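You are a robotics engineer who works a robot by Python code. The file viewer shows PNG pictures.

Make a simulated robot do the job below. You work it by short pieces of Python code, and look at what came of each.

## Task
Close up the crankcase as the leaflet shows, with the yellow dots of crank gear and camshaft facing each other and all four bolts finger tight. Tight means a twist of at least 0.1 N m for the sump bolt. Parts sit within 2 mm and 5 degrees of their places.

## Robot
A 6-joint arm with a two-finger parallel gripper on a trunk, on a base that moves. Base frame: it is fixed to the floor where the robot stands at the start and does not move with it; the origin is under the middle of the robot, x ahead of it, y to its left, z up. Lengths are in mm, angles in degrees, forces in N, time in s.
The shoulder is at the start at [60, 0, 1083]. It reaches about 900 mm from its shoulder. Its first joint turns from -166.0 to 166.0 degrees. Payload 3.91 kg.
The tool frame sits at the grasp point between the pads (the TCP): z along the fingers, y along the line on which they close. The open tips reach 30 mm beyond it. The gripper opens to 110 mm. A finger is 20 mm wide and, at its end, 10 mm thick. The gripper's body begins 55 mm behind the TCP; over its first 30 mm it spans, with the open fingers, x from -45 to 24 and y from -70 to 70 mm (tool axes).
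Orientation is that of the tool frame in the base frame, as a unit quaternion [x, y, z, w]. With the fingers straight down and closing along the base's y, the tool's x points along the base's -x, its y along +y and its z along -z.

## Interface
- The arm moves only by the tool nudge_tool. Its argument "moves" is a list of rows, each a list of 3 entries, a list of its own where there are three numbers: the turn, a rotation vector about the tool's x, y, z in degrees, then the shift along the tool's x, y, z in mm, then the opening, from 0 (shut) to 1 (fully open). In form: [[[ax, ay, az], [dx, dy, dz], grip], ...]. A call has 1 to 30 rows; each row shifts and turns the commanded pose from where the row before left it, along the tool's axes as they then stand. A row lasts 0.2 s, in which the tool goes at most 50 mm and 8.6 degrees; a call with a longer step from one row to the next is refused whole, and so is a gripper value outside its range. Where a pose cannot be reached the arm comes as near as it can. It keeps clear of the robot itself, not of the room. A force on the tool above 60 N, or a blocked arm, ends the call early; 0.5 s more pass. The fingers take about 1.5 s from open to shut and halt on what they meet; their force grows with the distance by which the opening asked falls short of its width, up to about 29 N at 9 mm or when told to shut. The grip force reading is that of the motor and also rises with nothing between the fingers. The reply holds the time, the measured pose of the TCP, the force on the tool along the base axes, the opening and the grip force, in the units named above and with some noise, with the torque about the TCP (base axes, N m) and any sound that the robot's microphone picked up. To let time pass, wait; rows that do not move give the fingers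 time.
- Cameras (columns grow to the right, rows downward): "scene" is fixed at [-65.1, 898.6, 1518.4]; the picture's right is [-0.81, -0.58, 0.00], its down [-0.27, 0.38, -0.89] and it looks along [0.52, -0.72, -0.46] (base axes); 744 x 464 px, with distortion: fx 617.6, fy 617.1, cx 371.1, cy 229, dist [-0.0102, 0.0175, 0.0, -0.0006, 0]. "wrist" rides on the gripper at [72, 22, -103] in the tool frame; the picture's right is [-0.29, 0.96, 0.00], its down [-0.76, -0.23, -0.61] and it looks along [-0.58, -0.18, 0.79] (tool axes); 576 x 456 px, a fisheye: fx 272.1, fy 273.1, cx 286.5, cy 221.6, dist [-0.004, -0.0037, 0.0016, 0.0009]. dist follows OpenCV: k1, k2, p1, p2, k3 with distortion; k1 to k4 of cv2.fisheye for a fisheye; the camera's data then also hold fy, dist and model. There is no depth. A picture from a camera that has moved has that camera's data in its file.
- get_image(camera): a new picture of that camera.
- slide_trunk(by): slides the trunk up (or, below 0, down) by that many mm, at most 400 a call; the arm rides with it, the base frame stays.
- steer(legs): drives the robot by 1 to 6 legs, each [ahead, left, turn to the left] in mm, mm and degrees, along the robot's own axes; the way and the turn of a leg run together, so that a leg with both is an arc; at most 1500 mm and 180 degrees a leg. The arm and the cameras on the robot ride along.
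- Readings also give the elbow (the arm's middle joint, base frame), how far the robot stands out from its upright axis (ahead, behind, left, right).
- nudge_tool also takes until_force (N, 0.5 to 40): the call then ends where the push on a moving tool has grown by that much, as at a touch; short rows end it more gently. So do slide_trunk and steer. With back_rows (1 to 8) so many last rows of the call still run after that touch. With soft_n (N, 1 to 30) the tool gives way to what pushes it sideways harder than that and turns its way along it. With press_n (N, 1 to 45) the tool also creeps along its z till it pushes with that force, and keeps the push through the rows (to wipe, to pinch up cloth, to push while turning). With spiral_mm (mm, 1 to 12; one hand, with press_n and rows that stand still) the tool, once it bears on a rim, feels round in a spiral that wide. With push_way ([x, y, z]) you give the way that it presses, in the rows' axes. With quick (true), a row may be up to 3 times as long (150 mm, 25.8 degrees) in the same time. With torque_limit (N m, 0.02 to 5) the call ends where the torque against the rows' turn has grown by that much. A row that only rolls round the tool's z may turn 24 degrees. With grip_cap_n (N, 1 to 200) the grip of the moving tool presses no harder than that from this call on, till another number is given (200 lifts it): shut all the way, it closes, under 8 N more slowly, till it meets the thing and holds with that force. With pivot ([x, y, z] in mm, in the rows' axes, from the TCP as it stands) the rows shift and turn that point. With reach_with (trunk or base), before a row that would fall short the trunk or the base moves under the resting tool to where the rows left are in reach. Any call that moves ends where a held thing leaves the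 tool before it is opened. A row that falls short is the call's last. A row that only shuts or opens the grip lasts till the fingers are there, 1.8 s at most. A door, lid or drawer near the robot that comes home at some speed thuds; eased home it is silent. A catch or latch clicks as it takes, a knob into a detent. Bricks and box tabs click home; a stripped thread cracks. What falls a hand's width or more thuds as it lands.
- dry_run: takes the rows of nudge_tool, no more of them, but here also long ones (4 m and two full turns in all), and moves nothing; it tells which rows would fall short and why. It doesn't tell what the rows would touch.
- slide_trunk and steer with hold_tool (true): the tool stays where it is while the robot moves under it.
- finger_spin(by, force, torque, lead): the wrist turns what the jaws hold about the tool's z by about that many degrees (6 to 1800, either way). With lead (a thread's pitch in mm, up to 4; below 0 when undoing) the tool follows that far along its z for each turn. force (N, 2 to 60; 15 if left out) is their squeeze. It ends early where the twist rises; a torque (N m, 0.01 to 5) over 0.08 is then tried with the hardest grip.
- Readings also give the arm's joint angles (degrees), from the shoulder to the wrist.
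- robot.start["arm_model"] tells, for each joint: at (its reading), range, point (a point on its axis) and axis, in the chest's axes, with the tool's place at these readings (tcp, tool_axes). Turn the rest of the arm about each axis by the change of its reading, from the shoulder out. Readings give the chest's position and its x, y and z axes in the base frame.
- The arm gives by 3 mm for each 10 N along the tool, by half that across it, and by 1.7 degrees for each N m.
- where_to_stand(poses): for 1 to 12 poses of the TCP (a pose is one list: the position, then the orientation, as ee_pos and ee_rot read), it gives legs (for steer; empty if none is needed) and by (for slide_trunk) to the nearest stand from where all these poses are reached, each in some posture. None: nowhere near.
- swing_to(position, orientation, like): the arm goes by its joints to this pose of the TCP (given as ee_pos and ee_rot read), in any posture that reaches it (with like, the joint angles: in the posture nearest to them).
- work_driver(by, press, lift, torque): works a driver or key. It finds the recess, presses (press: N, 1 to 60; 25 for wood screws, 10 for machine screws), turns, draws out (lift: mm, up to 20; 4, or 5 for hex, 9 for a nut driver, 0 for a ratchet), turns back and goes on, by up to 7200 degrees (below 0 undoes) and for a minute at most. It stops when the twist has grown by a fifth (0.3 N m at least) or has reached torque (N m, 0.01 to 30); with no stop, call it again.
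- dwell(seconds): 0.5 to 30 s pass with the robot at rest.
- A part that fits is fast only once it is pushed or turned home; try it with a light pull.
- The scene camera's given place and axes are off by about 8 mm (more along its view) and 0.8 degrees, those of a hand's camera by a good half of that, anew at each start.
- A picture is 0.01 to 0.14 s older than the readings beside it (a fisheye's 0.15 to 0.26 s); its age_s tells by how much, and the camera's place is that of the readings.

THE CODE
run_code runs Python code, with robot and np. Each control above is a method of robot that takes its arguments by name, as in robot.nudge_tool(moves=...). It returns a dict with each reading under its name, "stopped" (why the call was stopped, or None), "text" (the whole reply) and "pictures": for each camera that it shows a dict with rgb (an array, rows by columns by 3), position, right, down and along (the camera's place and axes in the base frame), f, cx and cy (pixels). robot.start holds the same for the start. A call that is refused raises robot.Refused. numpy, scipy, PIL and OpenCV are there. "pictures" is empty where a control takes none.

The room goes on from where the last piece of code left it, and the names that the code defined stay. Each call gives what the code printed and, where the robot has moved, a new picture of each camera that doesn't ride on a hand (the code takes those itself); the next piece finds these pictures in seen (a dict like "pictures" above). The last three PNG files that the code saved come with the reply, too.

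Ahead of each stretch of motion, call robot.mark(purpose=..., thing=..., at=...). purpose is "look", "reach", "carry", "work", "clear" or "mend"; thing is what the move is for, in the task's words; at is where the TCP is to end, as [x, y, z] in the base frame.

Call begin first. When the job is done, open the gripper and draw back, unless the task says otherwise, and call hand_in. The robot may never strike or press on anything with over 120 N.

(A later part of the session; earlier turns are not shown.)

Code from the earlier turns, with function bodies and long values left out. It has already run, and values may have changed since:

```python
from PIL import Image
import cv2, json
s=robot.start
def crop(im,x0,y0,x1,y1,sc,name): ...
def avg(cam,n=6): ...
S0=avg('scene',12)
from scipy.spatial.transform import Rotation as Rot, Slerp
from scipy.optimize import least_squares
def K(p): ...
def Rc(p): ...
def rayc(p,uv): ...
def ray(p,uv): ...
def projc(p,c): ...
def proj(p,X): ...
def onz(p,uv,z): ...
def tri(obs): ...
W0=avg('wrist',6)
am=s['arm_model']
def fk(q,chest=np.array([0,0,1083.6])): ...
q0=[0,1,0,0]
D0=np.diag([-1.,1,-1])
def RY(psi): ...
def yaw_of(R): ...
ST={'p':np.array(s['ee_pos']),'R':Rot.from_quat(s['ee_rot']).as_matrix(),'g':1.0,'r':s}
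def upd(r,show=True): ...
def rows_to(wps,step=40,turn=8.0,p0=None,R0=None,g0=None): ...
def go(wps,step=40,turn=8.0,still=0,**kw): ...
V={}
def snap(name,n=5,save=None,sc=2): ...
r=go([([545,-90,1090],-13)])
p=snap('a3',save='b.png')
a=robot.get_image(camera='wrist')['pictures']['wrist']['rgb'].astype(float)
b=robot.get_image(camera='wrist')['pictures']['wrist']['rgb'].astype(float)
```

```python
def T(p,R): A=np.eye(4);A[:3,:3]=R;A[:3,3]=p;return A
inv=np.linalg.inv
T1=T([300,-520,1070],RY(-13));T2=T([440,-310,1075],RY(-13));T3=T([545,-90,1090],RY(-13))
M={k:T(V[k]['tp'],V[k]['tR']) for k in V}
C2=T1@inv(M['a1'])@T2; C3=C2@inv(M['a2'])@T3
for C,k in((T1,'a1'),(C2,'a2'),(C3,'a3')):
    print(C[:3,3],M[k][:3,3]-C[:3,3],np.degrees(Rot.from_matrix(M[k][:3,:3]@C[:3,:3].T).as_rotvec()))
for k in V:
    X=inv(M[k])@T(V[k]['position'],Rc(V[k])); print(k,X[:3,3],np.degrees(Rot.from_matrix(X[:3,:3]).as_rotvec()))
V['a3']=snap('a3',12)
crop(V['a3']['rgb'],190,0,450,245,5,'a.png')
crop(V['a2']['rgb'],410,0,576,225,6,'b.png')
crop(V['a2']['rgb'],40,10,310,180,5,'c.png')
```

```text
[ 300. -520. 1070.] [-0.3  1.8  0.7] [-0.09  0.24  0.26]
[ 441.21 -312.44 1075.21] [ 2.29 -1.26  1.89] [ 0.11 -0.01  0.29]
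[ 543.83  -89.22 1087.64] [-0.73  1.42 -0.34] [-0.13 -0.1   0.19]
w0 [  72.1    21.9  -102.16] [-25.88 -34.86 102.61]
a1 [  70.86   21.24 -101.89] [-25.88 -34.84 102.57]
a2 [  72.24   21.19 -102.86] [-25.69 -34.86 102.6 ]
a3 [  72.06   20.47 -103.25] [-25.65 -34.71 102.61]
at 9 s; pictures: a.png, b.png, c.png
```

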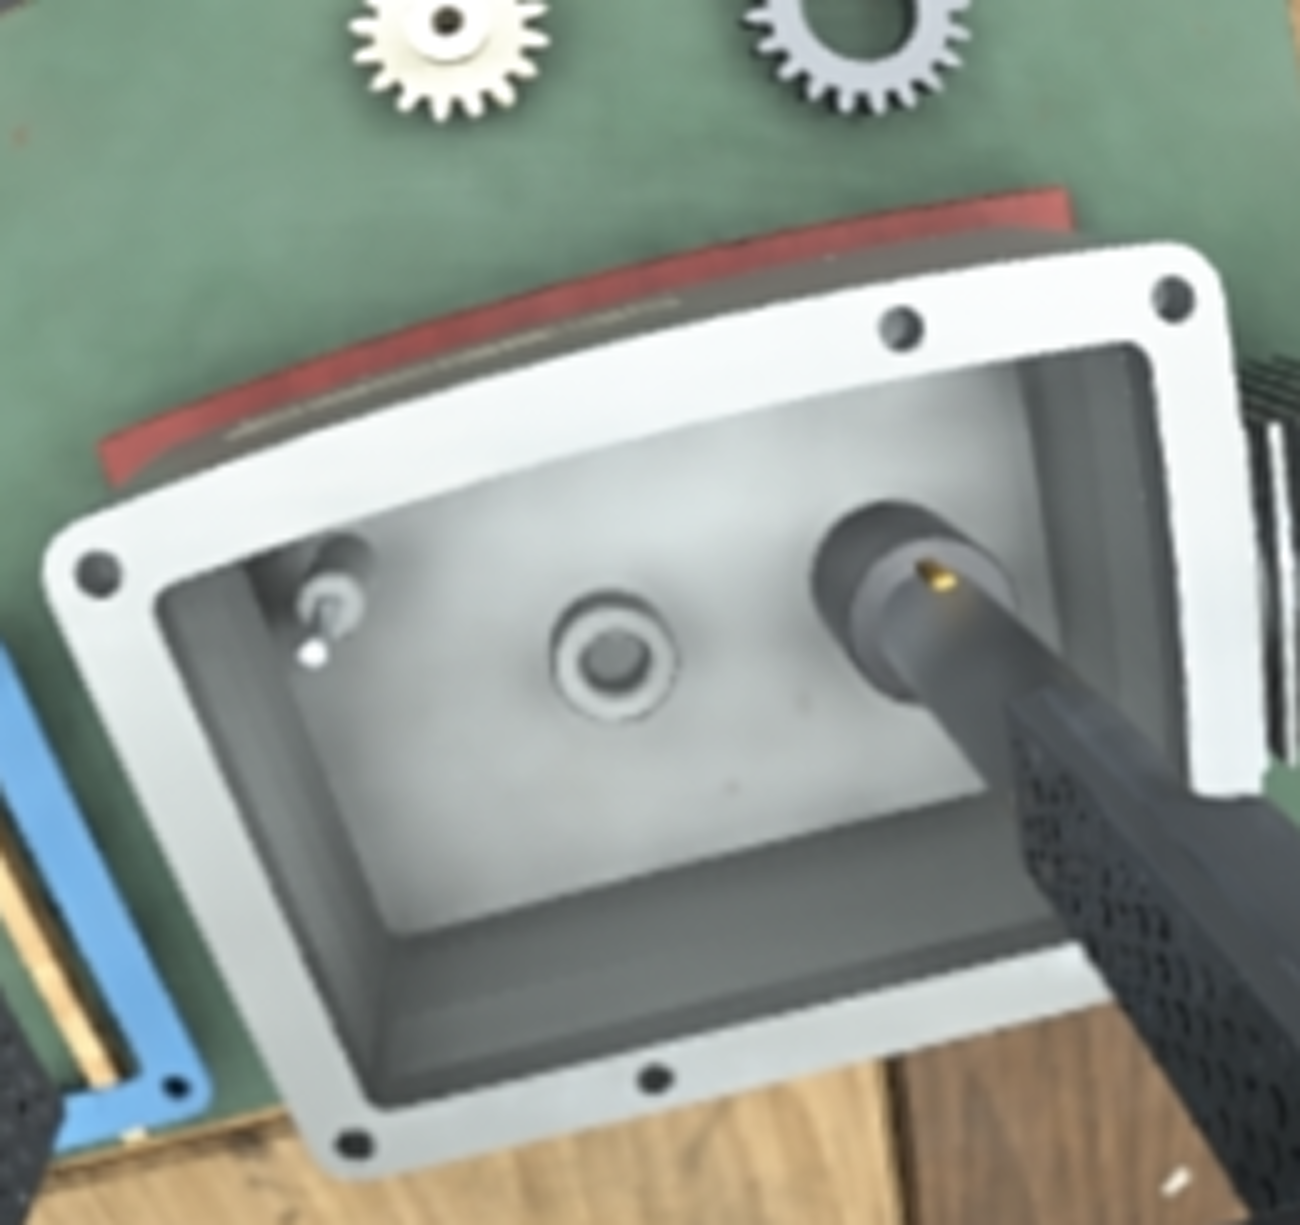

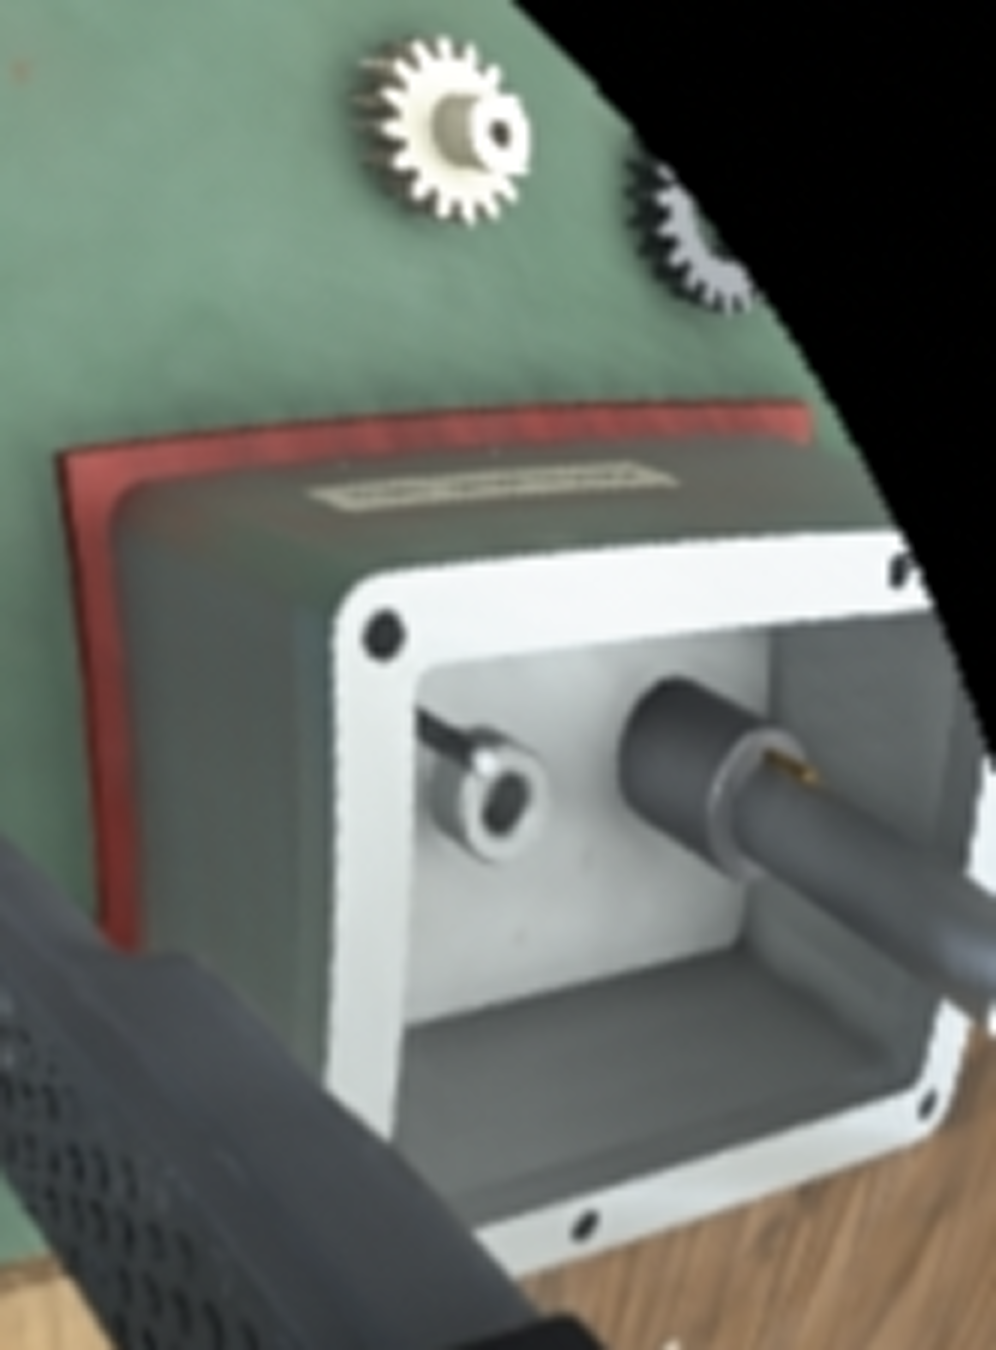

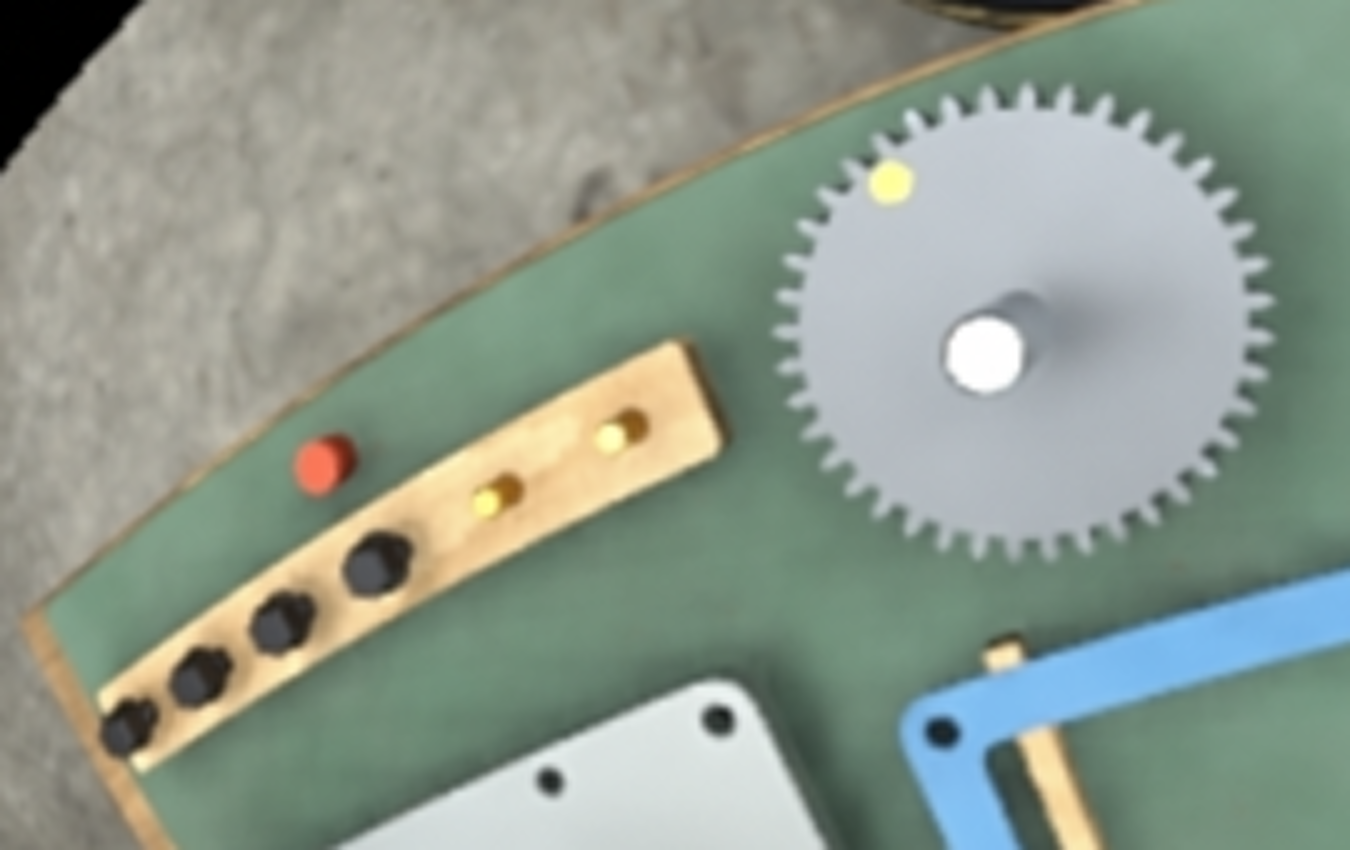

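```python
from scipy import ndimage as ndi
V['S']=S0
def blob(p,uv,rad,pol=-1,ch=None):
    """centre of a round spot by radial edges + ellipse fit"""
    im=p['rgb'].astype(float); g=im.mean(2) if ch is None else im@np.array(ch,float)
    c=np.array(uv,float)
    for it in range(3):
        pts=[]
        rs=np.arange(rad*0.3,rad*1.7+1,0.1)
        for a in np.arange(0,360,10):
            d=np.array([np.cos(np.radians(a)),np.sin(np.radians(a))]); xy=c+rs[:,None]*d
            v=ndi.map_coordinates(g,[xy[:,1],xy[:,0]],order=1,mode='nearest'); dv=-pol*ndi.gaussian_filter1d(v,5,order=1,mode='nearest')
            pts.append(xy[np.argmax(dv)])
        pts=np.array(pts,np.float32)
        e=cv2.fitEllipse(pts); 
        for j in range(2):
            th=np.radians(e[2]); q=(pts-e[0])@np.array([[np.cos(th),-np.sin(th)],[np.sin(th),np.cos(th)]]); er=np.abs(np.hypot(q[:,0]/e[1][0]*2,q[:,1]/e[1][1]*2)-1)
            e=cv2.fitEllipse(pts[er<=np.quantile(er,.8)])
        c=np.array(e[0])
    return c,np.array(e[1])
OBS={}
def add(v,name,uv,rad=None,pol=-1,ch=None):
    uv=np.array(uv,float)
    if rad:
        c,ax=blob(V[v],uv,rad,pol,ch); print(v,name,c,ax,'moved %.1f'%np.linalg.norm(c-uv))
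        if np.linalg.norm(c-uv)>2.5: print('   ** not taken'); return
    else: c=uv
    OBS[(v,name)]=c
h=lambda x,y:((x+.5)/2-.5,(y+.5)/2-.5)
def cz(x0,y0,sc): return lambda x,y:(x0+(x+.5)/sc-.5,y0+(y+.5)/sc-.5)
for n,uv,rad in [('cFR',h(419,230),4.5),('cFL',h(849,119),4.5),('cDF',h(740,131),4.5),('cBR',h(521,457),3.5),('cDB',h(642,431),3.5),('gFL',h(369,266),3),('gDF',h(302,291),2.7),('gFR',h(171,361),2.3),('gBL',h(450,434),2.7),('gBR',h(258,488),2)]: add('a3',n,uv,rad)
for n,uv,rad in [('vFL',h(120,357),2),('vDF',h(91,377),1.7),('vBL',h(205,483),2),('gov',h(559,8),3)]: add('a3',n,uv,rad)
for n,uv,rad in [('cFR',h(948,211),3.7),('cBL',h(1129,368),2),('cDB',h(1015,408),2.3),('gFL',h(778,229),3.5),('gDF',h(693,244),3.5),('gFR',h(457,313),3.5),('gBL',h(795,413),2.7),('gBR',h(529,477),2.7),('gDB',h(620,457),2.7),('vFL',h(367,307),3.3),('vDF',h(300,332),3),('vFR',h(168,398),2.3),('vBL',h(454,473),2.7),('vBR',h(259,521),2),('gov',h(986,44),2.3)]: add('a2',n,uv,rad)
for n,uv,rad in [('vFR',h(495,421),3),('vDF',h(719,364),3),('vBR',h(557,556),2.2),('vDB',h(641,542),2.2),('vBL',h(803,502),2.3),('gDF',h(1018,323),2.2),('gFL',h(1061,316),2.2),('gBL',h(1031,449),2),('cFR',h(1133,465),2)]: add('a1',n,uv,rad)
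add('a1','camtop',h(1007,268),5,1);add('a2','camtop',h(474,161),7.5,1)
Y=[.5,.5,-1]
add('a1','camdot',h(948,185),3.3,1,Y);add('a2','camdot',h(436,93),4.3,1,Y);add('a3','camdot',h(97,217),2.5,1,Y)
b=cz(325,165,8);c=cz(470,140,8)
for n,uv in [('cFL',b(465,471)),('cDF',b(622,411)),('cFR',b(1003,246)),('cBR',b(658,97)),('cBL',b(123,293)),('gFL',b(1093,393)),('gDF',b(1217,345)),('gDB',b(1049,129)),('gBR',b(1190,77)),('gov',b(989,662)),('camtop',c(510,328)),('camdot',c(622,469)),('vBL',c(187,237)),('vDB',c(422,139)),('vBR',c(544,94)),('vFR',c(876,206)),('vDF',c(626,322))]: add('S',n,uv)
```

```text
a3 cFR [209.22 114.45] [9.17 9.62] moved 0.3
a3 cFL [424.17  59.35] [8.49 9.36] moved 0.1
a3 cDF [369.78  65.29] [8.92 8.98] moved 0.1
a3 cBR [260.52 228.54] [5.69 7.28] moved 0.4
a3 cDB [320.53 215.44] [5.64 6.75] moved 0.3
a3 gFL [183.41 132.84] [5.8  6.45] moved 0.8
a3 gDF [150.47 145.53] [4.85 5.56] moved 0.4
a3 gFR [ 85.29 180.48] [3.35 4.75] moved 0.2
a3 gBL [224.68 216.96] [3.92 4.9 ] moved 0.2
a3 gBR [127.95 243.44] [2.99 4.34] moved 0.9
a3 vFL [ 59.25 180.02] [2.8  4.83] moved 1.8
a3 vDF [ 44.97 188.61] [2.41 3.93] moved 0.5
a3 vBL [101.3  241.27] [2.67 4.3 ] moved 1.0
a3 gov [278.98   3.73] [5.44 5.99] moved 0.3
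a2 cFR [473.5  105.45] [6.65 8.32] moved 0.3
a2 cBL [564.03 183.77] [2.4  4.84] moved 0.2
a2 cDB [507.09 203.85] [3.05 5.54] moved 0.2
a2 gFL [388.48 114.34] [6.55 6.67] moved 0.3
a2 gDF [346.2  121.61] [6.58 7.3 ] moved 0.1
a2 gFR [228.  156.1] [5.9  6.85] moved 0.3
a2 gBL [397.3 206.1] [4.27 5.92] moved 0.2
a2 gBR [264.22 238.05] [4.38 5.48] moved 0.2
a2 gDB [309.63 228.57] [4.43 5.78] moved 0.3
a2 vFL [183.23 153.6 ] [5.93 6.6 ] moved 0.4
a2 vDF [149.59 165.85] [4.71 5.36] moved 0.2
a2 vFR [ 83.77 198.87] [3.18 5.31] moved 0.1
a2 vBL [226.92 236.51] [4.12 5.22] moved 0.3
a2 vBR [129.12 260.48] [2.7  4.78] moved 0.3
a2 gov [492.95  21.79] [3.09 4.32] moved 0.2
a1 vFR [246.96 210.59] [5.06 6.03] moved 0.4
a1 vDF [359.12 181.8 ] [5.08 6.13] moved 0.1
a1 vBR [278.28 278.05] [3.19 4.56] moved 0.3
a1 vDB [320.37 270.46] [2.96 4.34] moved 0.3
a1 vBL [401.27 250.77] [2.88 4.93] moved 0.0
a1 gDF [508.89 161.53] [3.21 4.57] moved 0.3
a1 gFL [530.39 158.03] [3.12 5.3 ] moved 0.3
a1 gBL [515.53 223.93] [2.24 3.87] moved 0.4
a1 cFR [566.07 231.95] [2.16 4.45] moved 0.4
a1 camtop [503.22 133.91] [ 8.54 11.21] moved 0.2
a2 camtop [236.68  80.48] [14.54 15.32] moved 0.2
a1 camdot [473.86  92.32] [5.21 6.5 ] moved 0.1
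a2 camdot [217.76  46.05] [7.4  8.16] moved 0.2
a3 camdot [ 48.13 108.46] [3.94 5.66] moved 0.2
at 9 s; pictures: none, as the robot has not moved
```

```python
CAL={'he':np.zeros(6),'S':np.zeros(6),'dv':{}}; PT={}
def dT(x): return T(x[:3],Rot.from_rotvec(np.radians(x[3:])).as_matrix())
def withT(p,A):
    q=dict(p); q['position']=A[:3,3]; q['right'],q['down'],q['along']=A[:3,:3].T; return q
def camT(v,he=None,dv=None,sS=None):
    p=V[v]
    if 'T0' not in p: p['T0']=T(p['position'],Rc(p))
    if p['model']!='fisheye': return p['T0']@dT(CAL['S'] if sS is None else sS)
    return p['T0']@dT(CAL['he'] if he is None else he)@dT(CAL['dv'].get(v,np.zeros(6)) if dv is None else dv)
def cam(v): return withT(V[v],camT(v))
PLANES=[['cFL','cFR','cBL','cBR','cDF','cDB'],['gFL','gFR','gBL','gBR','gDF','gDB'],['vFL','vFR','vBL','vBR','vDF','vDB']]
EXTRA=[]
def BA(sp=0.3,sr=0.05,show=True):
    names=sorted({n for v,n in OBS if sum(1 for a,b in OBS if b==n)>=2}); views=sorted({v for v,n in OBS if V[v]['model']=='fisheye'})
    X0=[PT[n] if n in PT else tri([(cam(v),uv) for (v,m),uv in OBS.items() if m==n])[0] for n in names]
    byv={}
    for (v,n),uv in OBS.items():
        if n in names: byv.setdefault(v,[]).append((names.index(n),uv))
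    nv=len(views)
    def f(x,parts=False):
        he=x[:6];sS=x[6:12];dv=x[12:12+6*nv].reshape(-1,6);X=x[12+6*nv:].reshape(-1,3);out=[];d={}
        for v,l in byv.items():
            A=camT(v,he,dv[views.index(v)] if v in views else None,sS)
            e=projc(V[v],(X[[i for i,_ in l]]-A[:3,3])@A[:3,:3])-np.array([u for _,u in l]); out.append(e.ravel()/0.15); d[v]=e
        if parts: return d
        out+=[he/np.array([3,3,3,.3,.3,.3]),sS/np.array([8,8,12,.7,.7,.7]),(dv/np.array([sp]*3+[sr]*3)).ravel()]
        for pl in PLANES:
            z=np.array([X[names.index(n),2] for n in pl if n in names]); 
            if len(z): out.append((z-z.mean())/0.15)
        for ex in EXTRA: out.append(ex(he,dict(zip(names,X))))
        return np.concatenate(out)
    x0=np.r_[CAL['he'],CAL['S'],np.zeros(6*nv),np.ravel(X0)]
    o=least_squares(f,x0,loss='soft_l1',f_scale=2); x=o.x
    CAL['he']=x[:6];CAL['S']=x[6:12];CAL['dv']=dict(zip(views,x[12:12+6*nv].reshape(-1,6)))
    PT.update(dict(zip(names,x[12+6*nv:].reshape(-1,3))))
    sd=np.sqrt(np.diag(inv(o.jac.T@o.jac)))
    print('cost',o.cost,'n',len(o.fun)-len(x),'he',x[:6],'+-',sd[:6],'S',x[6:12])
    for v,e in f(x,True).items():
        print(v,'rms %.2f'%np.sqrt((e**2).mean()),CAL['dv'].get(v),[(names[i],np.round(ee,1).tolist()) for (i,_),ee in zip(byv[v],e) if np.linalg.norm(ee)>.5])
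    if show:
        for n,ss in zip(names,sd[12+6*nv:].reshape(-1,3)): print(n,PT[n],ss)
BA()
for a in 'cgv':
    for m,n in(('FL','FR'),('BL','BR'),('BL','FL'),('BR','FR'),('DF','DB')):
        d=PT[a+m]-PT[a+n]; print(a,m,n,'%.2f %.2f'%(np.linalg.norm(d),np.degrees(np.arctan2(d[1],d[0]))))
```

```text
cost 1251.3822903465862 n 75 he [-0.56 -0.1   0.59  0.16  0.33 -0.07] +- [2.85 2.83 2.92 0.09 0.06 0.07] S [ -3.19   1.44 -10.56  -0.98  -0.45  -0.14]
a3 rms 0.05 [-0.37 -0.05  0.22  0.   -0.07 -0.03] []
a2 rms 0.07 [ 3.9   0.   -0.09  0.03  0.05  0.13] []
a1 rms 15.32 [-0.32  0.04 -0.11 -0.02  0.02 -0.07] [('cFR', [22.4, -68.3])]
S rms 0.15 None [('camtop', [-0.0, -0.8])]
cBL [663.85  19.99 962.82] [2.94 2.96 2.89]
cBR [ 621.72 -167.21  962.81] [2.93 2.94 2.89]
cDB [ 637.88 -103.67  962.91] [2.92 2.93 2.89]
cDF [522.8   -0.53 962.84] [2.9  2.93 2.89]
cFL [535.75  48.31 962.88] [2.9  2.94 2.89]
cFR [ 494.2  -138.74  962.79] [2.89 2.92 2.88]
camdot [ 349.14 -324.7   924.64] [2.9  2.93 2.89]
camtop [ 385.61 -320.21  961.75] [2.89 2.92 2.89]
gBL [ 626.66 -237.54  888.76] [2.94 2.94 2.91]
gBR [ 583.27 -423.88  888.66] [2.95 2.98 2.91]
gDB [ 600.06 -360.65  888.7 ] [2.95 2.96 2.91]
gDF [ 486.27 -256.19  888.68] [2.91 2.93 2.9 ]
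gFL [ 499.71 -207.67  888.7 ] [2.91 2.93 2.9 ]
gFR [ 456.02 -393.77  888.7 ] [2.92 2.95 2.91]
gov [436.37 -37.5  903.17] [2.9  2.93 2.9 ]
vBL [ 548.64 -462.72  897.72] [2.94 2.95 2.92]
vBR [ 505.82 -648.63  897.71] [2.98 3.01 2.93]
vDB [ 522.34 -585.38  897.72] [2.98 2.98 2.93]
vDF [ 408.45 -481.69  897.71] [2.92 2.94 2.92]
vFL [ 421.71 -433.34  897.67] [2.92 2.94 2.92]
vFR [ 378.74 -619.1   897.7 ] [2.94 2.97 2.92]
c FL FR 191.61 77.48
c BL BR 191.88 77.31
c BL FL 131.20 -12.47
c BR FR 130.65 -12.59
c DF DB 154.54 138.13
g FL FR 191.16 76.79
g BL BR 191.32 76.89
g BL FL 130.42 -13.24
g BR FR 130.77 -13.31
g DF DB 154.46 137.45
v FL FR 190.66 76.98
v BL BR 190.78 77.03
v BL FL 130.28 -13.03
v BR FR 130.46 -13.08
v DF DB 154.02 137.68
at 9 s; pictures: none, as the robot has not moved
```

```python
OBS[('a1','cBR')]=OBS.pop(('a1','cFR')); OBS.pop(('S','camtop'))
BA(1.0,0.15)
for a in 'cgv':
    for m,n in(('FL','FR'),('BL','BR'),('BL','FL'),('BR','FR'),('DF','DB')):
        d=PT[a+m]-PT[a+n]; print(a,m,n,'%.2f %.2f'%(np.linalg.norm(d),np.degrees(np.arctan2(d[1],d[0]))))
for v in ('a1','a2','a3'): print(v,camT(v)[:3,3]-camT(v,dv=np.zeros(6))[:3,3])
print(ST['r']['text'])
```

```text
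cost 15.985208325298572 n 73 he [-0.63  0.08  0.22  0.18  0.2  -0.01] +- [2.88 2.84 2.9  0.12 0.13 0.14] S [-3.64  1.51 -7.08 -0.93 -0.37 -0.06]
a3 rms 0.06 [-1.24 -0.31  0.92 -0.05 -0.05 -0.06] []
a2 rms 0.05 [ 3.35  0.04 -0.1   0.04  0.08  0.11] []
a1 rms 0.05 [-0.79  0.28 -0.76  0.05  0.02 -0.05] []
S rms 0.07 None []
cBL [663.09  18.21 963.35] [3.18 3.24 3.01]
cBR [ 620.52 -168.08  963.4 ] [3.11 3.11 3.01]
cDB [ 636.96 -104.96  963.42] [3.12 3.13 3.  ]
cDF [522.29  -1.95 963.36] [3.02 3.12 3.  ]
cFL [535.27  46.67 963.39] [3.04 3.17 3.  ]
cFR [ 493.54 -139.58  963.37] [2.98 3.04 3.  ]
camdot [ 348.54 -325.23  925.25] [2.98 3.03 3.03]
camtop [ 384.99 -320.82  962.72] [2.98 3.03 3.  ]
gBL [ 625.77 -238.72  889.29] [3.14 3.12 3.08]
gBR [ 582.17 -424.74  889.24] [3.18 3.21 3.08]
gDB [ 598.98 -361.58  889.28] [3.17 3.16 3.08]
gDF [ 485.58 -257.08  889.25] [3.01 3.05 3.07]
gFL [ 499.08 -208.63  889.28] [3.01 3.05 3.07]
gFR [ 455.14 -394.49  889.27] [3.05 3.11 3.08]
gov [436.09 -38.67 903.78] [2.98 3.07 3.06]
vBL [ 547.64 -463.75  898.09] [3.16 3.19 3.08]
vBR [ 504.57 -649.71  898.06] [3.3  3.45 3.09]
vDB [ 521.14 -586.45  898.08] [3.27 3.34 3.09]
vDF [ 407.53 -482.45  898.11] [3.09 3.15 3.08]
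vFL [ 420.82 -434.12  898.06] [3.06 3.11 3.08]
vFR [ 377.58 -619.97  898.05] [3.19 3.34 3.09]
c FL FR 190.87 77.37
c BL BR 191.10 77.13
c BL FL 130.96 -12.55
c BR FR 130.14 -12.65
c DF DB 154.14 138.06
g FL FR 190.98 76.70
g BL BR 191.06 76.81
g BL FL 130.22 -13.36
g BR FR 130.58 -13.40
g DF DB 154.21 137.34
v FL FR 190.81 76.90
v BL BR 190.89 76.96
v BL FL 130.24 -13.15
v BR FR 130.44 -13.18
v DF DB 154.02 137.53
a1 [-0.6  -0.57  0.77]
a2 [1.64 2.92 0.13]
a3 [-0.35 -1.23 -0.92]
t: 8.6
ee_pos: [543.1, -87.8, 1087.3]
ee_rot: [0.114, 0.993, -0.002, 0.001]
wrist_force: [-0.1, 0.1, -0.2]
torque: [0.02, 0.0, -0.02]
gripper_width: 110.0
finger_force: 0.1
joint angles: [-6.8, 33.5, 0.0, 70.4, -0.2, 76.1, 20.2]
elbow: [222.8, -126.2, 1404.6]
joints allow a turn about the tool's z of: [150.0, -190.0]
trunk travel left (down, up): [-523.0, 67.0]
robot x, y, heading: [-7.5, -149.5, -0.0]
stands out: [600.0, 296.0, 296.0, 296.0]
chest position: [-7.7, -147.4, 1082.2]
chest axes: [[1.0, 0.0026, -0.0009], [-0.0026, 1.0, -0.0006], [0.0009, 0.0006, 1.0]]
at 9 s; pictures: none, as the robot has not moved
```

```python
print(V['a3']['position'],V['a3']['along'], (inv(M['a3'])@V['a3']['T0'])[:3,3])
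for i in range(2):
    r=robot.dwell(seconds=0.5); p=robot.get_image(camera='wrist')['pictures']['wrist']
    print(r['t'],r['ee_pos'],r['ee_rot'],r['joint angles'],r['chest position'],r['robot x, y, heading'],p['position'],p['along']*100,blob(p,OBS[('a3','cFR')],4.5)[0])
print(robot.dry_run(moves=[[[0,0,0],[0,0,0],1]]))
for q,k in(([56.1, 27.4, 0.0, 82.6, -0.2, 70.0, -43.1],'a1'),([23.1, 23.8, 0.0, 86.5, 0.3, 69.5, -10.0],'a2'),([-6.8, 33.5, 0.0, 70.4, -0.2, 76.1, 20.2],'a3')):
    print(fk(q,np.array([-8.5,-148,1082.3]))[0],M[k][:3,3])
```

```text
[ 477.4  -51.1 1190.3] [ 0.53 -0.31 -0.79] [  72.06   20.47 -103.25]
9.1 [542.9, -88.1, 1087.3] [0.114, 0.993, -0.001, 0.001] [-6.7, 33.4, 0.0, 70.5, -0.1, 76.0, 20.0] [-7.8, -147.4, 1082.2] [-7.6, -149.5, 0.1] [ 477.7  -52.1 1189.5] [ 52.85 -30.45 -79.24] [203.48 114.93]
9.6 [542.8, -88.2, 1087.3] [0.114, 0.993, -0.001, 0.001] [-6.7, 33.4, 0.0, 70.5, -0.1, 76.0, 20.0] [-7.8, -147.4, 1082.2] [-7.5, -149.5, 0.1] [ 477.7  -52.2 1189.5] [ 52.86 -30.44 -79.24] [203.92 114.32]
{'stopped': None, 'text': 'every row is in reach', 'every row is in reach': '', 'pictures': {}}
[ 300.43 -518.57 1071.29] [ 299.7 -518.2 1070.7]
[ 443.25 -313.48 1077.74] [ 443.5 -313.7 1077.1]
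[ 543.51  -89.81 1087.43] [ 543.1  -87.8 1087.3]
at 10 s; pictures: scene
```

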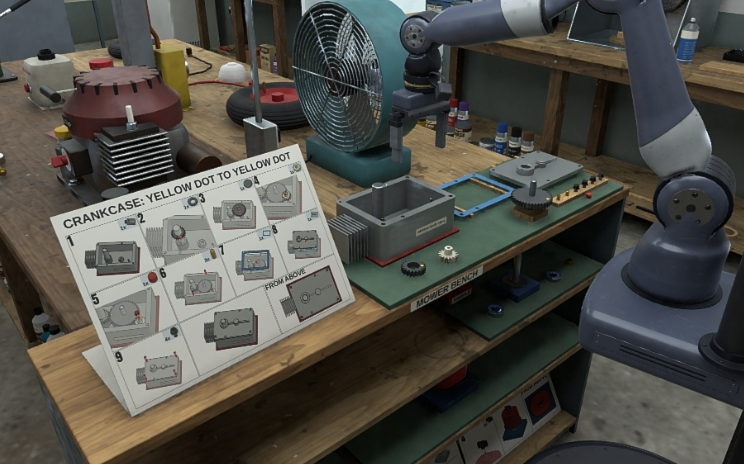

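```python
for v in('a1','a2','a3'): V[v]['loose']=True
src=None
def BA(sp=0.3,sr=0.06,show=True):
    names=sorted({n for v,n in OBS if sum(1 for a,b in OBS if b==n)>=2}); views=sorted({v for v,n in OBS if V[v]['model']=='fisheye' and n in names})
    X0=[PT[n] if n in PT else tri([(cam(v),uv) for (v,m),uv in OBS.items() if m==n])[0] for n in names]
    byv={}
    for (v,n),uv in OBS.items():
        if n in names: byv.setdefault(v,[]).append((names.index(n),uv))
    nv=len(views); sg=np.array([[5]*3+[.5]*3 if V[v].get('loose') else [sp]*3+[sr]*3 for v in views])
    def f(x,parts=False):
        he=x[:6];sS=x[6:12];dv=x[12:12+6*nv].reshape(-1,6);X=x[12+6*nv:].reshape(-1,3);out=[];d={}
        for v,l in byv.items():
            A=camT(v,he,dv[views.index(v)] if v in views else None,sS)
            e=projc(V[v],(X[[i for i,_ in l]]-A[:3,3])@A[:3,:3])-np.array([u for _,u in l]); out.append(e.ravel()/0.15); d[v]=e
        if parts: return d
        out+=[he/np.array([3,3,3,.3,.3,.3]),sS/np.array([8,8,12,.7,.7,.7]),(dv/sg).ravel()]
        for pl in PLANES:
            z=np.array([X[names.index(n),2] for n in pl if n in names]); 
            if len(z): out.append((z-z.mean())/0.15)
        for ex in EXTRA: out.append(ex(he,dict(zip(names,X))))
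        return np.concatenate(out)
    x0=np.r_[CAL['he'],CAL['S'],np.ravel([CAL['dv'].get(v,np.zeros(6)) for v in views]),np.ravel(X0)]
    o=least_squares(f,x0,loss='soft_l1',f_scale=2,x_scale='jac',max_nfev=30); x=o.x
    CAL['he']=x[:6];CAL['S']=x[6:12];CAL['dv']=dict(zip(views,x[12:12+6*nv].reshape(-1,6)))
    PT.update(dict(zip(names,x[12+6*nv:].reshape(-1,3))))
    sd=np.sqrt(np.diag(inv(o.jac.T@o.jac)))
    print('cost %.1f'%o.cost,'n',len(o.fun)-len(x),'he',x[:6],'+-',sd[:6],'S',x[6:12])
    for v,e in f(x,True).items():
        print(v,'rms %.2f'%np.sqrt((e**2).mean()),CAL['dv'].get(v),[(names[i],np.round(ee,1).tolist()) for (i,_),ee in zip(byv[v],e) if np.linalg.norm(ee)>.5])
    if show:
        for n,ss in zip(names,sd[12+6*nv:].reshape(-1,3)):
            if show is True or n in show: print(n,PT[n],ss)
HOLES={a+b:3.5 for a in 'cgv' for b in('FL','FR','BL','BR','DF','DB')}; HOLES['gov']=3
def auto(v,names=None,save=None):
    p=cam(v); g=p['rgb'].astype(float).mean(2); ok=[]
    for n in (names or HOLES):
        if n not in PT: continue
        uv=proj(p,PT[n])[0]
        if not(5<uv[0]<571 and 3<uv[1]<330): continue
        a=np.radians(np.arange(0,360,30)); ring=proj(p,PT[n]+HOLES[n]*np.c_[np.cos(a),np.sin(a),0*a]); e=cv2.fitEllipse(ring.astype(np.float32)); rad=np.mean(e[1])/2
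        c,ax=blob(p,uv,rad)
        o=(ring-uv)*1.6+c; vo=ndi.map_coordinates(g,[o[:,1],o[:,0]],order=1,mode='nearest'); vi=ndi.map_coordinates(g,[[c[1]],[c[0]]],order=1)[0]
        if np.linalg.norm(c-uv)<3.5 and np.abs(ax-e[1]).max()<1.3 and vo.min()-vi>20 and min(ax)>2.3: OBS[(v,n)]=c-(np.array(e[0])-uv); ok.append((n,np.round(c-uv,1).tolist()))
    print(v,ok)
upd(r)
snap('b3',12); auto('b3'); BA()
```

```text
t 9.6 pos [542.8, -88.2, 1087.3] yaw -13.10 lean [ 0.1  -0.13] F [0.0, 0.0, -1.8] T [-0.03, 0.01, -0.04] w 110.0 ff 0.1 stop: None
    {'mean force': [-0.28, 0.26, 0.01], 'joint angles': [-6.7, 33.4, 0.0, 70.5, -0.1, 76.0, 20.0]}
b3 [('cBR', [-3.2, 0.3]), ('gFL', [-2.6, 0.8]), ('gFR', [-1.2, 0.8]), ('gBL', [-2.1, 0.3]), ('gBR', [-1.2, 0.2]), ('gDF', [-2.3, 0.9]), ('vFL', [-0.9, 0.9]), ('vBL', [-0.8, 0.5]), ('vDF', [-0.7, 0.9])]
cost 10.5 n 91 he [-0.02 -0.22 -0.1   0.09  0.06  0.12] +- [2.88 2.85 2.91 0.12 0.16 0.19] S [-0.83 -0.99  2.55 -0.93 -0.33 -0.04]
a3 rms 0.05 [-5.2   0.4   1.36  0.03  0.06 -0.17] []
a2 rms 0.05 [ 1.27  0.76 -0.1   0.15  0.16 -0.01] []
a1 rms 0.04 [-1.69  1.47 -1.07  0.22  0.13 -0.17] []
S rms 0.07 None []
b3 rms 0.04 [ 0.02 -0.01 -0.   -0.   -0.    0.01] []
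cBL [660.47  14.33 965.18] [3.33 3.09 3.34]
cBR [ 618.09 -170.55  965.26] [3.3  3.27 3.34]
cDB [ 634.44 -107.89  965.26] [3.3  3.14 3.34]
cDF [520.68  -5.55 965.21] [2.99 2.94 3.34]
cFL [533.59  42.7  965.23] [3.   2.97 3.34]
cFR [ 492.06 -142.13  965.24] [3.03 3.11 3.34]
camdot [ 347.91 -326.38  927.37] [3.32 3.76 3.49]
camtop [ 384.17 -322.01  964.65] [3.27 3.73 3.37]
gBL [ 623.3  -240.68  891.68] [3.41 3.5  3.63]
gBR [ 579.76 -425.37  891.66] [3.6  4.3  3.63]
gDB [ 596.57 -362.68  891.69] [3.53 3.99 3.63]
gDF [ 484.06 -258.82  891.67] [3.17 3.48 3.63]
gFL [ 497.48 -210.69  891.7 ] [3.12 3.32 3.63]
gFR [ 453.74 -395.27  891.68] [3.39 4.09 3.63]
gov [435.09 -41.94 906.08] [2.96 2.94 3.57]
vBL [ 545.68 -464.31  900.28] [3.62 4.46 3.62]
vBR [ 502.76 -649.22  900.25] [4.01 5.53 3.63]
vDB [ 519.24 -586.32  900.27] [3.88 5.15 3.62]
vDF [ 406.42 -482.84  900.3 ] [3.57 4.53 3.62]
vFL [ 419.64 -434.73  900.24] [3.47 4.28 3.62]
vFR [ 376.56 -619.65  900.24] [3.91 5.34 3.62]
at 10 s; pictures: none, as the robot has not moved
```

```python
auto('b3'); BA(show=False)
def frame(a):
    P=np.array([PT[a+k] for k in('FL','FR','BL','BR')]); c=P.mean(0)
    v=(P[0]-P[1]+P[2]-P[3]); u=(P[2]-P[0]+P[3]-P[1])
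    ang=(np.degrees(np.arctan2(v[1],v[0]))-90)*.68+.32*np.degrees(np.arctan2(u[1],u[0])); return c,ang
def Rz(a): return Rot.from_euler('z',a,degrees=True).as_matrix()
def toC(X,a='c'):
    c,an=frame(a); return (np.array(X)-c)@Rz(an)
def frC(x,a='c'):
    c,an=frame(a); return np.array(x,float)@Rz(an).T+c
for a in 'cgv':
    print(a,frame(a),[toC(PT[a+k],a)[:2] for k in('FL','FR','BL','BR','DF','DB')])
def circ(c,r,n=72,a0=0,a1=360):
    a=np.radians(np.linspace(a0,a1,n)); return np.array(c,float)+r*np.c_[np.cos(a),np.sin(a),0*a]
def over(v,curves,box,sc,name,gam=1.0):
    p=cam(v) if isinstance(v,str) else v; x0,y0,x1,y1=box
    im=cv2.resize(p['rgb'][y0:y1,x0:x1],None,fx=sc,fy=sc,interpolation=cv2.INTER_CUBIC); im=(255*(im/255.)**gam).astype(np.uint8)
    cols=[(255,0,0),(0,255,0),(0,120,255),(255,0,255),(255,200,0),(0,255,255)]
    for i,c in enumerate(curves):
        uv=(proj(p,c)-[x0,y0]+.5)*sc-.5
        for q in uv:
            if abs(q).max()<5000: cv2.circle(im,(int(round(q[0]*16)),int(round(q[1]*16))),20 if len(uv)>3 else 45,cols[i%6],-1,cv2.LINE_AA,4)
    if name: Image.fromarray(im).save(name)
    return im
A3=cz(190,0,5);A2=cz(410,0,6)
for n,o in dict(bore=[('a3',A3(615,661)),('a2',A2(506,806))],pin=[('a3',A3(312,654)),('a2',A2(487,764)),('S',b(850,268))],key=[('a3',A3(944,582)),('a2',A2(808,773)),('S',b(460,429))],base=[('a3',A3(99,443)),('a2',A2(65,455)),('S',b(1072,512))],floor=[('a3',A3(400,935)),('S',b(650,347))]).items():
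    X,e=tri([(cam(v),uv) for v,uv in o]); print(n,X,toC(X),e); PT[n]=X
for z in(995,1000,1005,1010): print(z,toC(onz(cam('S'),b(428,161),z)))
```

```text
b3 [('cBR', [-0.0, 0.0]), ('cDF', [-0.3, -0.0]), ('cDB', [-0.2, -0.2]), ('gFL', [-0.0, -0.0]), ('gFR', [-0.0, -0.0]), ('gBL', [0.1, -0.0]), ('gBR', [-0.1, -0.2]), ('gDF', [-0.0, 0.0]), ('vFL', [-0.0, 0.0]), ('vBL', [0.0, 0.0]), ('vDF', [-0.0, 0.1]), ('gov', [-0.2, 0.4])]
cost 12.0 n 97 he [-0.06 -0.17 -0.13  0.1   0.11  0.15] +- [2.88 2.85 2.91 0.11 0.15 0.19] S [-1.06 -0.52  2.52 -0.92 -0.32 -0.03]
a3 rms 0.06 [-5.09  0.13  1.73 -0.    0.01 -0.19] []
a2 rms 0.05 [ 1.39  0.47  0.31  0.12  0.11 -0.03] []
a1 rms 0.05 [-1.61  1.2  -0.73  0.2   0.07 -0.19] []
S rms 0.07 None []
b3 rms 0.06 [ 0.02 -0.01 -0.01 -0.    0.    0.01] []
c (array([576.26, -63.91, 964.78]), np.float64(-12.742969074347265)) [array([-64.98,  94.66]), array([-64.73, -94.83]), array([65.09, 94.94]), array([ 64.61, -94.77]), array([-66.97,  44.76]), array([ 66.62, -30.03])]
g (array([ 538.74, -318.04,  891.21]), np.float64(-13.350554540974375)) [array([-64.78,  94.95]), array([-64.74, -94.78]), array([64.66, 94.82]), array([ 64.86, -94.99]), array([-66.72,  45.01]), array([ 66.78, -30.1 ])]
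v (array([ 461.28, -542.07,  899.8 ]), np.float64(-13.135531841155005)) [array([-64.81,  95.05]), array([-64.78, -94.88]), array([64.69, 94.87]), array([ 64.9 , -95.04]), array([-66.76,  45.19]), array([ 66.66, -30.01])]
bore [572.3  -79.78 905.32] [ -0.36 -16.35 -59.46] [array([0.04, 0.49]), array([-0.  , -0.41])]
pin [ 525.85 -120.75  957.67] [-36.62 -66.56  -7.11] [array([-0.  , -0.26]), array([-0.3 , -0.25]), array([-0.18, -0.19])]
key [573.97 -12.42 940.53] [-13.58  49.72 -24.25] [array([-0.12, -0.24]), array([0.07, 0.23]), array([-0.01,  0.04])]
base [ 472.52 -154.5   885.95] [ -81.2  -111.24  -78.83] [array([-0.4 ,  0.19]), array([0.48, 0.25]), array([0.1 , 0.23])]
floor [ 613.03 -160.93  892.54] [ 57.27 -86.52 -72.24] [array([-0.33, -0.26]), array([-0.22, -0.07])]
995 [24.81 26.53 30.22]
1000 [16.58 33.89 35.22]
1005 [ 8.35 41.26 40.22]
1010 [ 0.12 48.62 45.22]
at 10 s; pictures: none, as the robot has not moved
```

```python
cs=[circ(frC([0,50,45]),12.5,36),circ(frC([0,50,-36]),12.5,36),circ(frC([0,50,-36]),17,36),circ(frC([0,50,-73]),17,36),circ(frC([0,-16,-60]),7,24),circ(frC([0,-16,-60]),13,24),circ(frC([-36.5,-66,-36]),6.5,18),circ(frC([-36.5,-66,-7]),3,12)]
over('b3',cs,(230,80,420,170),7,'a.png')
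over('a2',cs,(470,100,576,190),10,'b.png')
over('S',cs[:2],(355,170,410,230),14,'c.png');
```

```text
at 10 s; pictures: a.png, b.png, c.png
```

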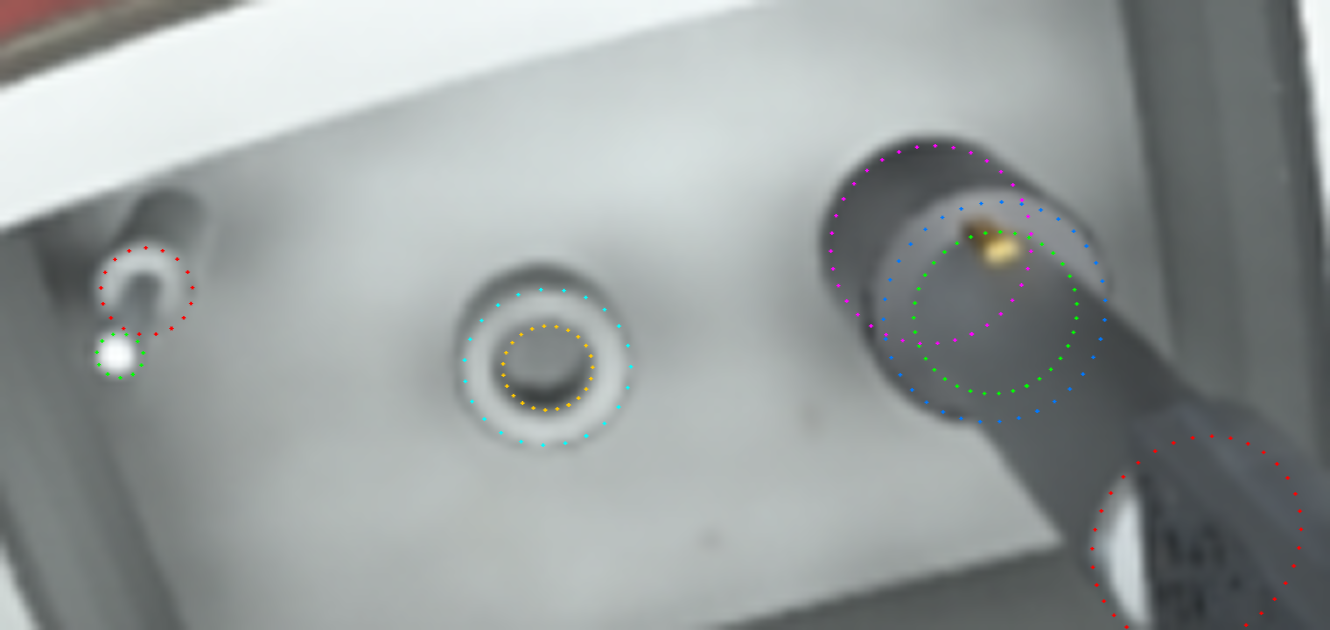

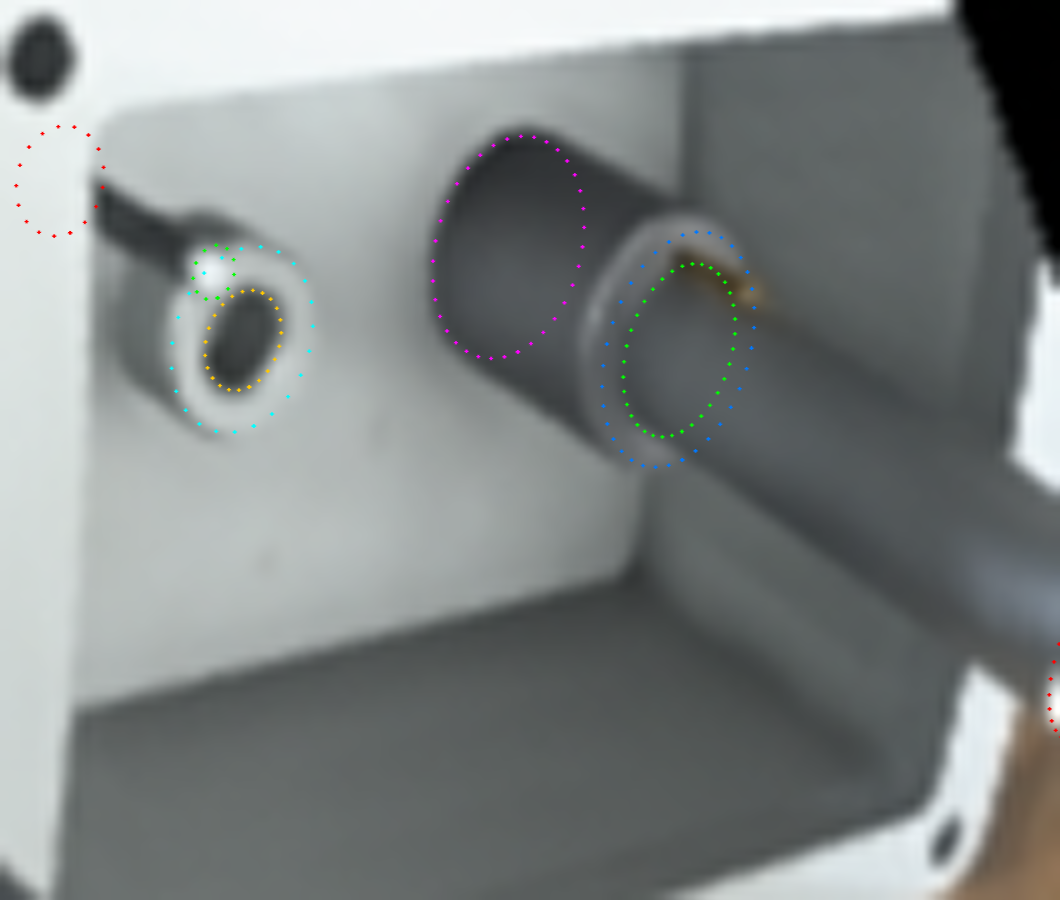

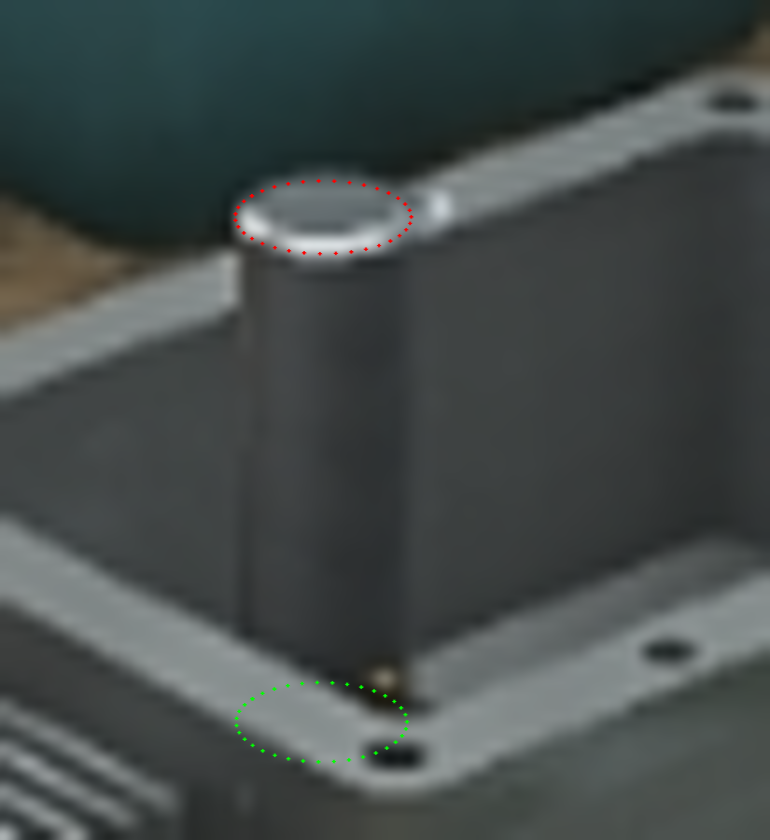

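```python
Xn=inv(T(ST['p'],ST['R']))@V['b3']['T0']; print(Xn)
print(inv(M['w0'])@T(W0['position'],Rc(W0)))
Xn=T([72.0,21.8,-102.4],Rot.from_rotvec(np.radians([-25.8,-34.83,102.6])).as_matrix())
def tcam(v): return withT(V[v],Xn@dT(CAL['he']))
def line(a,b,n=20): return np.linspace(a,b,n)
def fing(w):
    cs=[]
    for sg in(1,-1):
        y=sg*w/2; cs.append(np.r_[line([10,y,-20],[10,y,30],26),line([10,y,30],[-10,y,30],11),line([-10,y,30],[-10,y,-20],26),line([10,y,30],[10,y+sg*10,30],6)])
    return cs
over(tcam('b3'),fing(110),(370,120,480,240),9,'a.png',.7)
over(tcam('b3'),fing(110),(110,180,220,300),9,'b.png',.7)
S1=avg('scene',8); crop(S1['rgb'],375,60,465,180,9,'c.png')
```

```text
[[  -0.29   -0.76   -0.58   71.34]
 [   0.96   -0.23   -0.18   20.13]
 [  -0.     -0.61    0.79 -102.39]
 [   0.      0.      0.      1.  ]]
[[  -0.29   -0.76   -0.58   72.1 ]
 [   0.96   -0.23   -0.18   21.9 ]
 [  -0.     -0.61    0.79 -102.16]
 [   0.      0.      0.      1.  ]]
at 10 s; pictures: a.png, b.png, c.png
```

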